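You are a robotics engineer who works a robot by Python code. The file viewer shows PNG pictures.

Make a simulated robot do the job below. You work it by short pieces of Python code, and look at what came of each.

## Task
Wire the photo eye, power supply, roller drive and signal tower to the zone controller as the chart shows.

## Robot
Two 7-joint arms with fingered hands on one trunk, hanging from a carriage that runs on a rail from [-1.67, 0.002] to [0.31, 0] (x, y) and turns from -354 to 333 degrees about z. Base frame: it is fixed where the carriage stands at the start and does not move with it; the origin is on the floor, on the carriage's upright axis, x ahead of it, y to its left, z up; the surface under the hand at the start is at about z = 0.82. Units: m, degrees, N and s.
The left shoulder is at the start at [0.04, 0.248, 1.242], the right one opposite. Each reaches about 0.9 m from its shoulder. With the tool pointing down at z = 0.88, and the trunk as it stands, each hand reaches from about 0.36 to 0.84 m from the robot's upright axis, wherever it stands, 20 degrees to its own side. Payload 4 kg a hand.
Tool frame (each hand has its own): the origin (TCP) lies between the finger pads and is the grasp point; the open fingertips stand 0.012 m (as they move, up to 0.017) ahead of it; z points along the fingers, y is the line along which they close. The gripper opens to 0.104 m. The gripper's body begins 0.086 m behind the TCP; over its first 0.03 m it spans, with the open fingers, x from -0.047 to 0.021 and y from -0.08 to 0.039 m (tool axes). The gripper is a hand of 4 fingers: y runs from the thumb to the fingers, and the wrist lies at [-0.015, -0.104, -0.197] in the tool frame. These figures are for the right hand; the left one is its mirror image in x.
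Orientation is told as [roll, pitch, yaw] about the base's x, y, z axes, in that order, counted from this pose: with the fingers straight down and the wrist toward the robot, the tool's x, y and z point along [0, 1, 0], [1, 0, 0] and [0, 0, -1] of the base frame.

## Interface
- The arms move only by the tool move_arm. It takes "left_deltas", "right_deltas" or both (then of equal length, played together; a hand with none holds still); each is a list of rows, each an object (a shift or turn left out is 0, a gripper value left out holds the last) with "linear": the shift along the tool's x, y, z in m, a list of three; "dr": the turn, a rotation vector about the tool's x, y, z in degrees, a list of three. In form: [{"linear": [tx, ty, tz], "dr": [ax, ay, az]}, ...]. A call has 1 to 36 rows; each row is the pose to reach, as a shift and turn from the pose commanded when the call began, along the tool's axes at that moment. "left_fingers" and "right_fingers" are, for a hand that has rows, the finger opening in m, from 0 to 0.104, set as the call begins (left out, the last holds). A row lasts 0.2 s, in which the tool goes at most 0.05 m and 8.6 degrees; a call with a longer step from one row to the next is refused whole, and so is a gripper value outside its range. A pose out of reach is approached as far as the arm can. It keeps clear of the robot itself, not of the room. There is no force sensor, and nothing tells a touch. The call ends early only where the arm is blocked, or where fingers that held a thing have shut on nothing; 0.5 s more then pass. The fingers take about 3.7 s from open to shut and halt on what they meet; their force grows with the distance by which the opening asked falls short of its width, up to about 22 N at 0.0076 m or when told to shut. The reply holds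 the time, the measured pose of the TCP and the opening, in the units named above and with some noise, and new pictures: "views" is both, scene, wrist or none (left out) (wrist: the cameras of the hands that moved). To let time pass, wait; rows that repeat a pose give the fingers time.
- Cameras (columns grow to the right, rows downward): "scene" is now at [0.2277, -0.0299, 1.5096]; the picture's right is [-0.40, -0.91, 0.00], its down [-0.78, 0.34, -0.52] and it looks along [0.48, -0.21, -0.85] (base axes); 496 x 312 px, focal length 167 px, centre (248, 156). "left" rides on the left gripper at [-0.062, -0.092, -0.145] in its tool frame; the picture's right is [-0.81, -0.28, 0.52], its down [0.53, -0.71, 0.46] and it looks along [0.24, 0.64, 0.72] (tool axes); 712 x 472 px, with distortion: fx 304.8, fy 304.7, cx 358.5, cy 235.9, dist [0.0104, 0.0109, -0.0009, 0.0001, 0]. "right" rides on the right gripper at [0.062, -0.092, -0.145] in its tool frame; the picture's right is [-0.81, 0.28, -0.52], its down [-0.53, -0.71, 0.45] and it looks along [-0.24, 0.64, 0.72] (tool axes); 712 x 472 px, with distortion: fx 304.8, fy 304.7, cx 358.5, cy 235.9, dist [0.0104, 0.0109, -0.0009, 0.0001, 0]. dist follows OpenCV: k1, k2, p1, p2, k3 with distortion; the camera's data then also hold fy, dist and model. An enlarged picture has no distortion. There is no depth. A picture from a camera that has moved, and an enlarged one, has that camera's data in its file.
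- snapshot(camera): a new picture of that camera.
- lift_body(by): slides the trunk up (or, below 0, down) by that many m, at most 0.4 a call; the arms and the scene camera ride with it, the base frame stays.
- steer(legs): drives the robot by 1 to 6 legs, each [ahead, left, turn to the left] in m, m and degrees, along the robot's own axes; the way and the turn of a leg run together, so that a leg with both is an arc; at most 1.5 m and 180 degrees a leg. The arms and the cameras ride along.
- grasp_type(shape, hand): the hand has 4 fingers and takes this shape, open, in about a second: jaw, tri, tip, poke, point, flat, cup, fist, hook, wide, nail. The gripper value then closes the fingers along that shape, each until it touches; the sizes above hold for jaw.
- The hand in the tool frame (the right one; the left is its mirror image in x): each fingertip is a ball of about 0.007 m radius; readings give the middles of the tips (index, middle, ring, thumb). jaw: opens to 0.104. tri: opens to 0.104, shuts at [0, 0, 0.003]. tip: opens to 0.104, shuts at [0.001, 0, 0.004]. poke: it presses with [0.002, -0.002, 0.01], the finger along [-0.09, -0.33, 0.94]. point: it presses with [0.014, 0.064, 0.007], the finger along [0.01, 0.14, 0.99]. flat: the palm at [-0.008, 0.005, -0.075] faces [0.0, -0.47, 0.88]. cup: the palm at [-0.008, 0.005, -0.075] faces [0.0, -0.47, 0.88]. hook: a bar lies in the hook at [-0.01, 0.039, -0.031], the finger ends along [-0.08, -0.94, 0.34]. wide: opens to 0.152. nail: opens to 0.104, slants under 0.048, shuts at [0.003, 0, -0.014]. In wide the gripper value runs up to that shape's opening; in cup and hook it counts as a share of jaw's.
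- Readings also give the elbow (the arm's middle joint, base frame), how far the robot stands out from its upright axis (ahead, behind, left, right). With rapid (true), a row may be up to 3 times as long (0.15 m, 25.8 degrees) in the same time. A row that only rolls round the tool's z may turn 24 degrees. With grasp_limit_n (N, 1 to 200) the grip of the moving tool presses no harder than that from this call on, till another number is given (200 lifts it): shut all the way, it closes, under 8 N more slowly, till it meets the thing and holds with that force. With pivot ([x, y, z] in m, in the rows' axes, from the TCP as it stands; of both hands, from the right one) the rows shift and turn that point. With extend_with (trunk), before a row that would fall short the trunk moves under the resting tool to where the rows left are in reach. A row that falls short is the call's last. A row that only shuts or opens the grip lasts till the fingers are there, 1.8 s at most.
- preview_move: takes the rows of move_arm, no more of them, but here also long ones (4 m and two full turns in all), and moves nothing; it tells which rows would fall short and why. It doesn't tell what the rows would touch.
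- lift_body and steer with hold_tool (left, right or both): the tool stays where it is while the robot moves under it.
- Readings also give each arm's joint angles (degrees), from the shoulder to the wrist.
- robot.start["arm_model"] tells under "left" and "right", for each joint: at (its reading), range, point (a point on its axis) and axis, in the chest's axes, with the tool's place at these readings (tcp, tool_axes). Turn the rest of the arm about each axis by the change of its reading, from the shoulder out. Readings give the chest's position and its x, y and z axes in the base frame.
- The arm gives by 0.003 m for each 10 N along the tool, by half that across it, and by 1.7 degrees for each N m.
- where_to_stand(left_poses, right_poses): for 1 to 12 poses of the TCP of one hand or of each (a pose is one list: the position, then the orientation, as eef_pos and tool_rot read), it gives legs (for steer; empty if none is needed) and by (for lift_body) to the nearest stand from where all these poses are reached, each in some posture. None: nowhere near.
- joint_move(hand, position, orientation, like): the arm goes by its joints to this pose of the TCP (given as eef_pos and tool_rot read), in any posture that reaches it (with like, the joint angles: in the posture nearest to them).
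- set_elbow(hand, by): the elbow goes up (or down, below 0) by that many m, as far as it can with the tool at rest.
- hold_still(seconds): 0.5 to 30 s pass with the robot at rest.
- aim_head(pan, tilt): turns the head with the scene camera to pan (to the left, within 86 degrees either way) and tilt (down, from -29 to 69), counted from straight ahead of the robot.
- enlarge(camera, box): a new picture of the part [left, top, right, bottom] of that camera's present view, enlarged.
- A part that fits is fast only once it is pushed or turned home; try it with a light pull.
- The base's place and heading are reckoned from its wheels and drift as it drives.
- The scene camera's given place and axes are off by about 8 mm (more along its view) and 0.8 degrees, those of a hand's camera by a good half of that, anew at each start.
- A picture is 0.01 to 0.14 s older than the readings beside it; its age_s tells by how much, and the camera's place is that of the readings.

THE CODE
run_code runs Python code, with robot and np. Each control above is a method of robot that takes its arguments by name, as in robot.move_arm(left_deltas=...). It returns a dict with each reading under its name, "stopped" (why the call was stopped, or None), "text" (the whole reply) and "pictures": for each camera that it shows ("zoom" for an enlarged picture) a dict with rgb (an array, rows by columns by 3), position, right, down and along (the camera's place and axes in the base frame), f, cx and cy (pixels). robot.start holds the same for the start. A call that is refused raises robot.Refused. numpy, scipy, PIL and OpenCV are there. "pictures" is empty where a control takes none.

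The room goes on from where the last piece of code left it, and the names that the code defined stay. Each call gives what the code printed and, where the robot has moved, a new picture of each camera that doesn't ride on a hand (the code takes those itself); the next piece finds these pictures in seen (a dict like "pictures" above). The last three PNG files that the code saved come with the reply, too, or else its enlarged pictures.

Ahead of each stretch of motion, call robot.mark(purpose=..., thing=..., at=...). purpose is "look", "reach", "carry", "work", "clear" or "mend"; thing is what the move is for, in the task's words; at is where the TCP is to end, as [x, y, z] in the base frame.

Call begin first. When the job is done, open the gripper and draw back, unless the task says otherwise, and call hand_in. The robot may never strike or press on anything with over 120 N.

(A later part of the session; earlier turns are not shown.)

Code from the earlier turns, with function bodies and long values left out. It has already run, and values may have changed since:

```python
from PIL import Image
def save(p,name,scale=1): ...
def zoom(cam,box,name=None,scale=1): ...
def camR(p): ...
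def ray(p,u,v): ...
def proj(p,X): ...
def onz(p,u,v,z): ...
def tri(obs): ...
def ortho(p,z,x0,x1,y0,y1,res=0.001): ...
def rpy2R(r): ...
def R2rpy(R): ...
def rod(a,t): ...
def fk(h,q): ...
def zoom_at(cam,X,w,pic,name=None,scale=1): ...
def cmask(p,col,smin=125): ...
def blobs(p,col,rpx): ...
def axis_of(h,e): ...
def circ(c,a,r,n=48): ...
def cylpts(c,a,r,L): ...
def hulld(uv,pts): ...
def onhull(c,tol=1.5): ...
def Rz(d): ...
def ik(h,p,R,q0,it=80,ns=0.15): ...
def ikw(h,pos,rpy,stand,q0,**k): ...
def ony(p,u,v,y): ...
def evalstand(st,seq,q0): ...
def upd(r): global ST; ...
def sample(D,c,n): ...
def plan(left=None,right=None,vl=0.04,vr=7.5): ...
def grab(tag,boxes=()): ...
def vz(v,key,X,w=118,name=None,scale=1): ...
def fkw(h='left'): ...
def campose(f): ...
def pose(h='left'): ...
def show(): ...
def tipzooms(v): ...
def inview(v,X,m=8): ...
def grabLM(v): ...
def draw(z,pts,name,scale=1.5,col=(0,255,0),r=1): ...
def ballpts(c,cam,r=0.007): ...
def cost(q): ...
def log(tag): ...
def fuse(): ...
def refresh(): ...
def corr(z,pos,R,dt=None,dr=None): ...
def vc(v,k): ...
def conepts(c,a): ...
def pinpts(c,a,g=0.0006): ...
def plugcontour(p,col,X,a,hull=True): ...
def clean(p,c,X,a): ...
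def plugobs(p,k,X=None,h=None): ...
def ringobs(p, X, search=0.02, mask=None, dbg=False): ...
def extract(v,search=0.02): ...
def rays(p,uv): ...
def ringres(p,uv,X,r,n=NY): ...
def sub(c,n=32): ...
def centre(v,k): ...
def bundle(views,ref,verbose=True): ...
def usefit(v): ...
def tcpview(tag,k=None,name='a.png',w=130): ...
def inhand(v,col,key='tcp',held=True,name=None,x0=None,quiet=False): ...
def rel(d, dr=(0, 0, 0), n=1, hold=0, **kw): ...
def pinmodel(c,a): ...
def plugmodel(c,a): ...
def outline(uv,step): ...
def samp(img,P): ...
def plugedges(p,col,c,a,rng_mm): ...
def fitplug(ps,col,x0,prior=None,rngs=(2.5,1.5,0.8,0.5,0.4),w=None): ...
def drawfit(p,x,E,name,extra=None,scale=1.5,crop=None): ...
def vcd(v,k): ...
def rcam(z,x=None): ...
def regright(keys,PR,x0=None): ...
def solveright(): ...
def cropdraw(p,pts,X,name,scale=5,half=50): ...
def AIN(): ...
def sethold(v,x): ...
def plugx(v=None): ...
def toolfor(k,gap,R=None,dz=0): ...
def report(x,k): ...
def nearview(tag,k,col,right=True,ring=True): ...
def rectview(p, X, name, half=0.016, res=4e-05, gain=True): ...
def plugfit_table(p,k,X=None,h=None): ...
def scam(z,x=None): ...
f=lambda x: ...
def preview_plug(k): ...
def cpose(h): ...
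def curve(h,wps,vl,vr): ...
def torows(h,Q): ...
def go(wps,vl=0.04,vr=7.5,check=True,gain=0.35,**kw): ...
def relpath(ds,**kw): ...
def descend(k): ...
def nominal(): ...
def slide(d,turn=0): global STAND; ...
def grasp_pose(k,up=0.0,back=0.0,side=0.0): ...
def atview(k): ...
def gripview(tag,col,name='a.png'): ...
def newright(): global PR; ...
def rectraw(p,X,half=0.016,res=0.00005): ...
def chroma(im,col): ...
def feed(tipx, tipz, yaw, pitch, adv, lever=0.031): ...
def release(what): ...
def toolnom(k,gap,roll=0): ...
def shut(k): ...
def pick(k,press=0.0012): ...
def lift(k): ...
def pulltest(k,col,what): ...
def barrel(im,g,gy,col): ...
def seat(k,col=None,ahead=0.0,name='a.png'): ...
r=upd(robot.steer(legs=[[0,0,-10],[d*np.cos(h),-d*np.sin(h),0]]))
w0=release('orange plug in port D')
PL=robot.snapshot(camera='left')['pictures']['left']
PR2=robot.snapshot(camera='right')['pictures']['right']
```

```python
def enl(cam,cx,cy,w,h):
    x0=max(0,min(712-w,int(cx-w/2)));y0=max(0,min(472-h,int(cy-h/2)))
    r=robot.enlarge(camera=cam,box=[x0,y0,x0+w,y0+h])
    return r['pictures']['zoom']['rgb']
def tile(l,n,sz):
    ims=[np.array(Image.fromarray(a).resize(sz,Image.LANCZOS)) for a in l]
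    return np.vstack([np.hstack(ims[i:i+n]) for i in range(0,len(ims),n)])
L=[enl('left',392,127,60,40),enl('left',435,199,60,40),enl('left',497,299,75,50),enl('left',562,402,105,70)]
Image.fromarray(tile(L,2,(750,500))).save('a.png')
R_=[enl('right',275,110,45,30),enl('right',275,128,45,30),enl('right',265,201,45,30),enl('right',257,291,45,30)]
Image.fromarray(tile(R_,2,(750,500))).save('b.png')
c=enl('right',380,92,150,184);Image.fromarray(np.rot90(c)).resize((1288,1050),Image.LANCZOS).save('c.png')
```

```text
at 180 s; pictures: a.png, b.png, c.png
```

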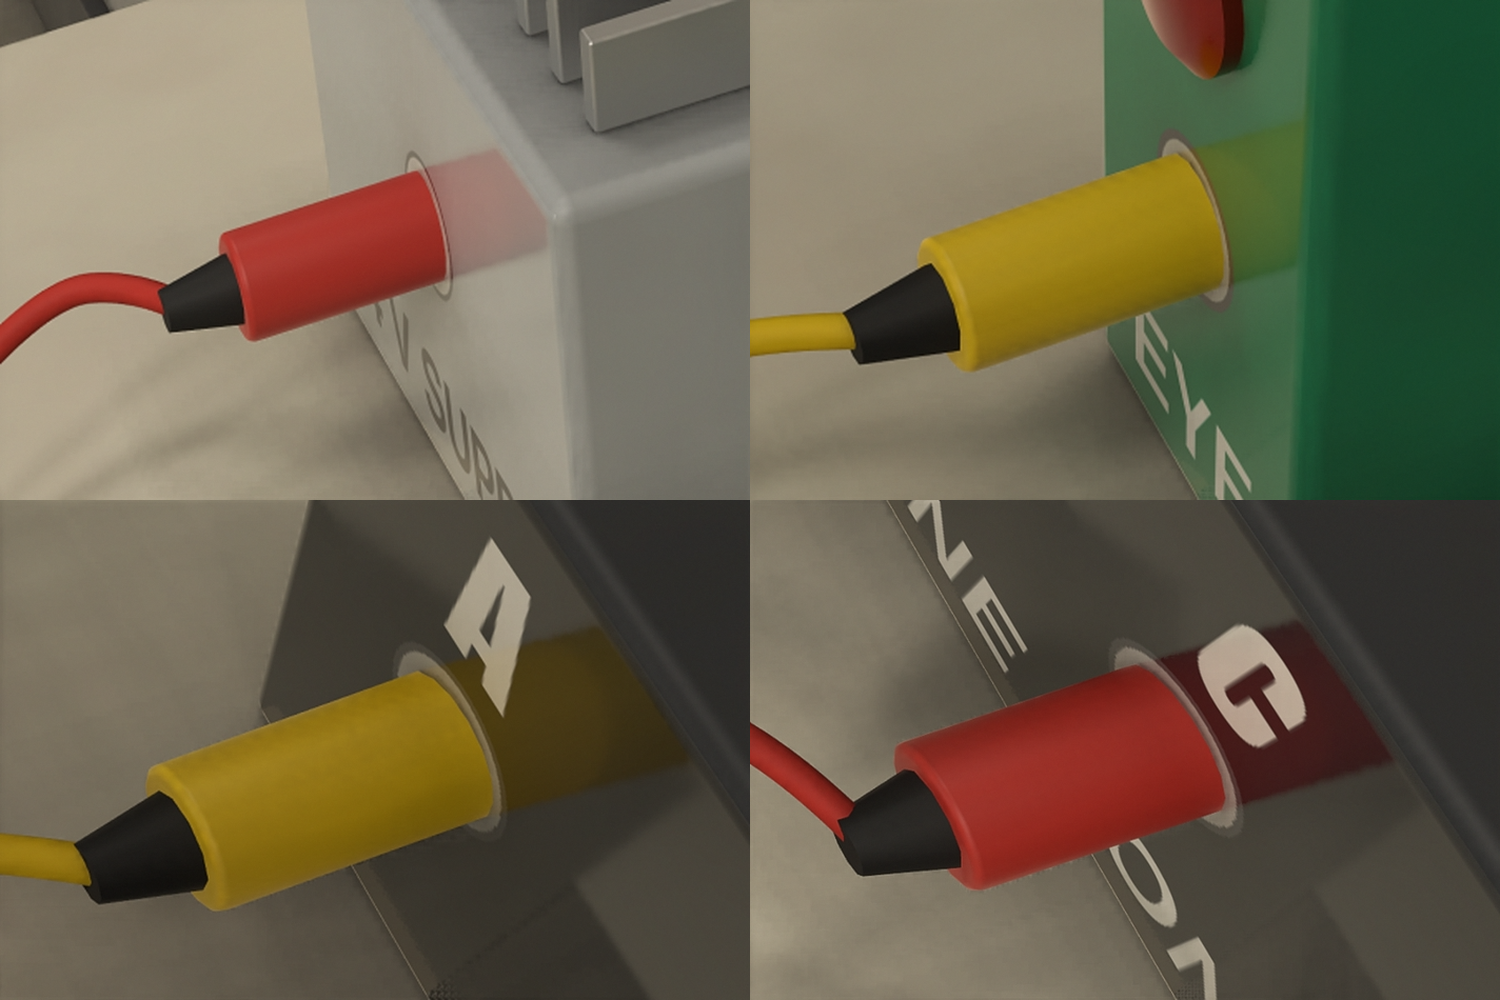

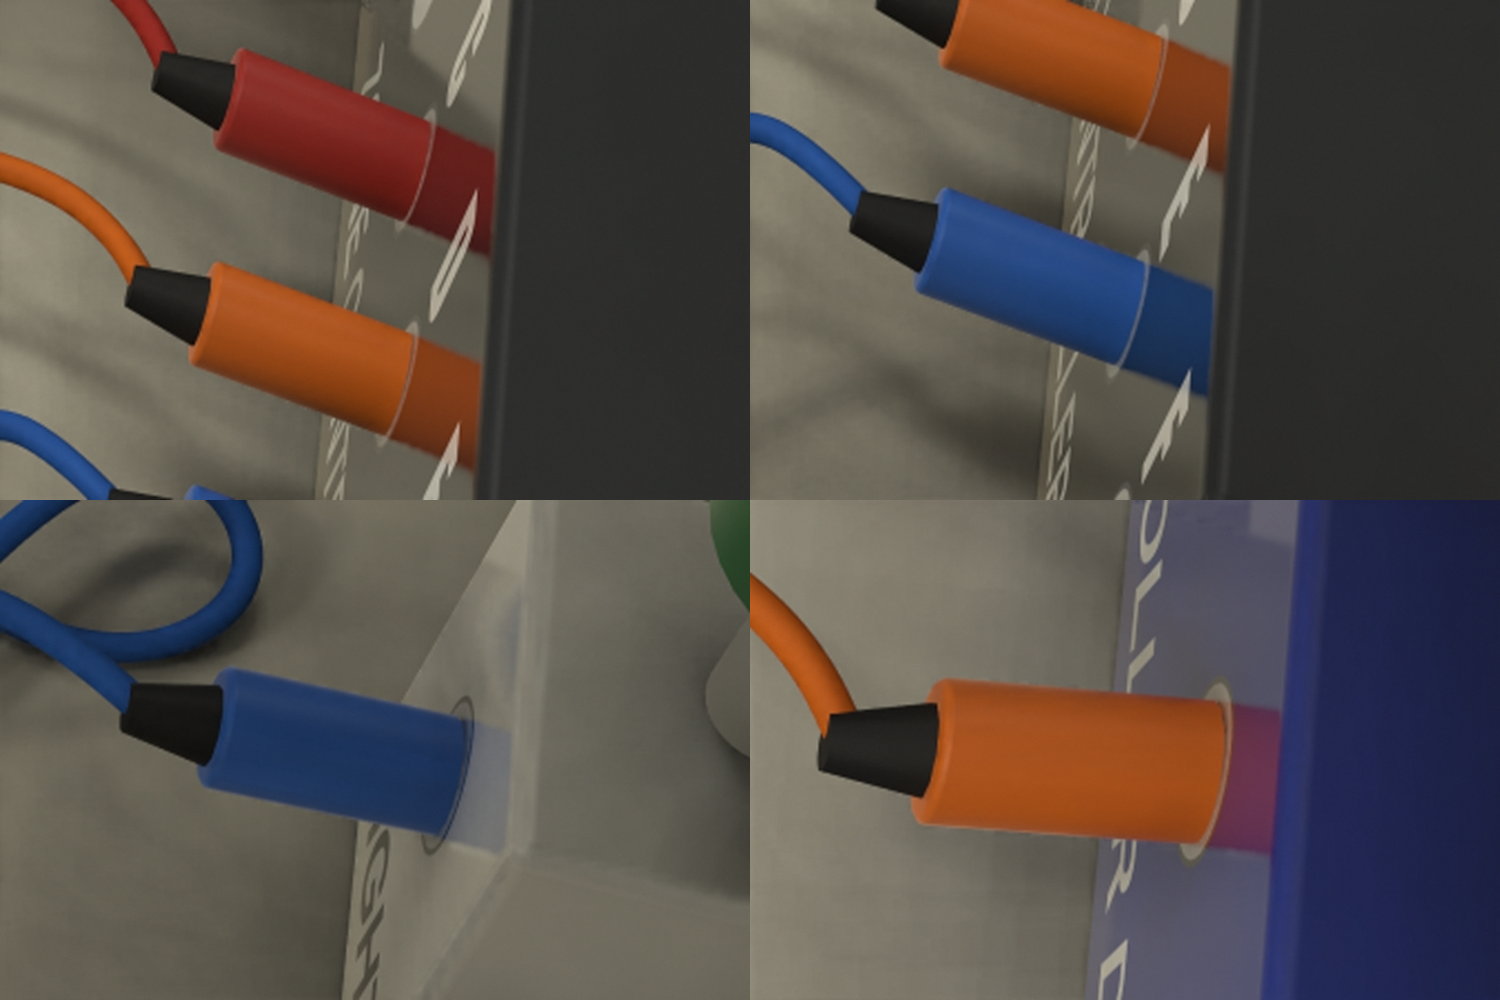

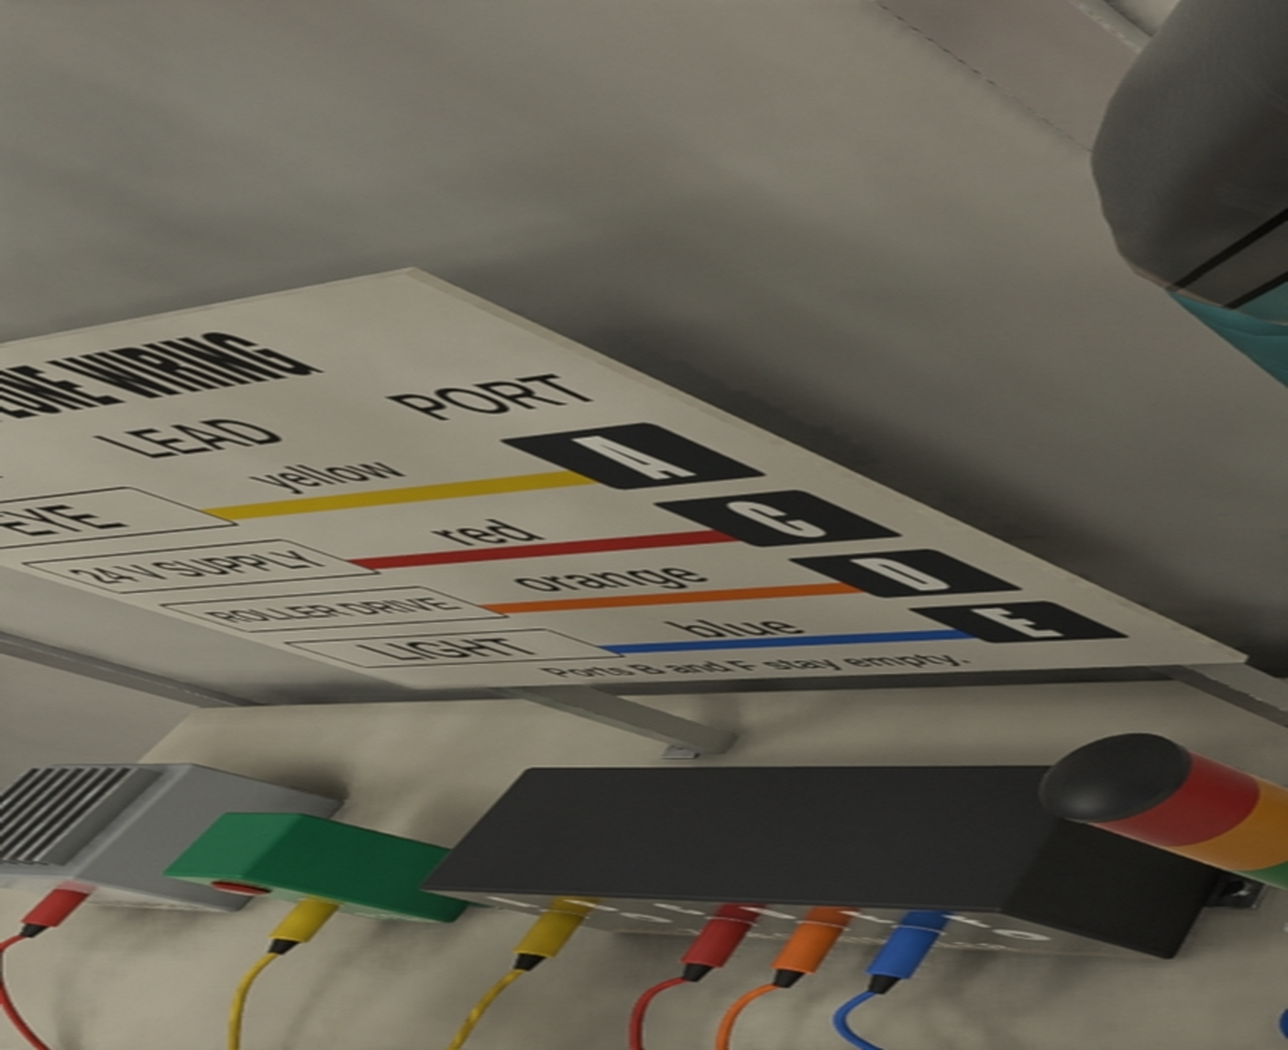

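Request:
hand_in()

```text
Handed in.
```

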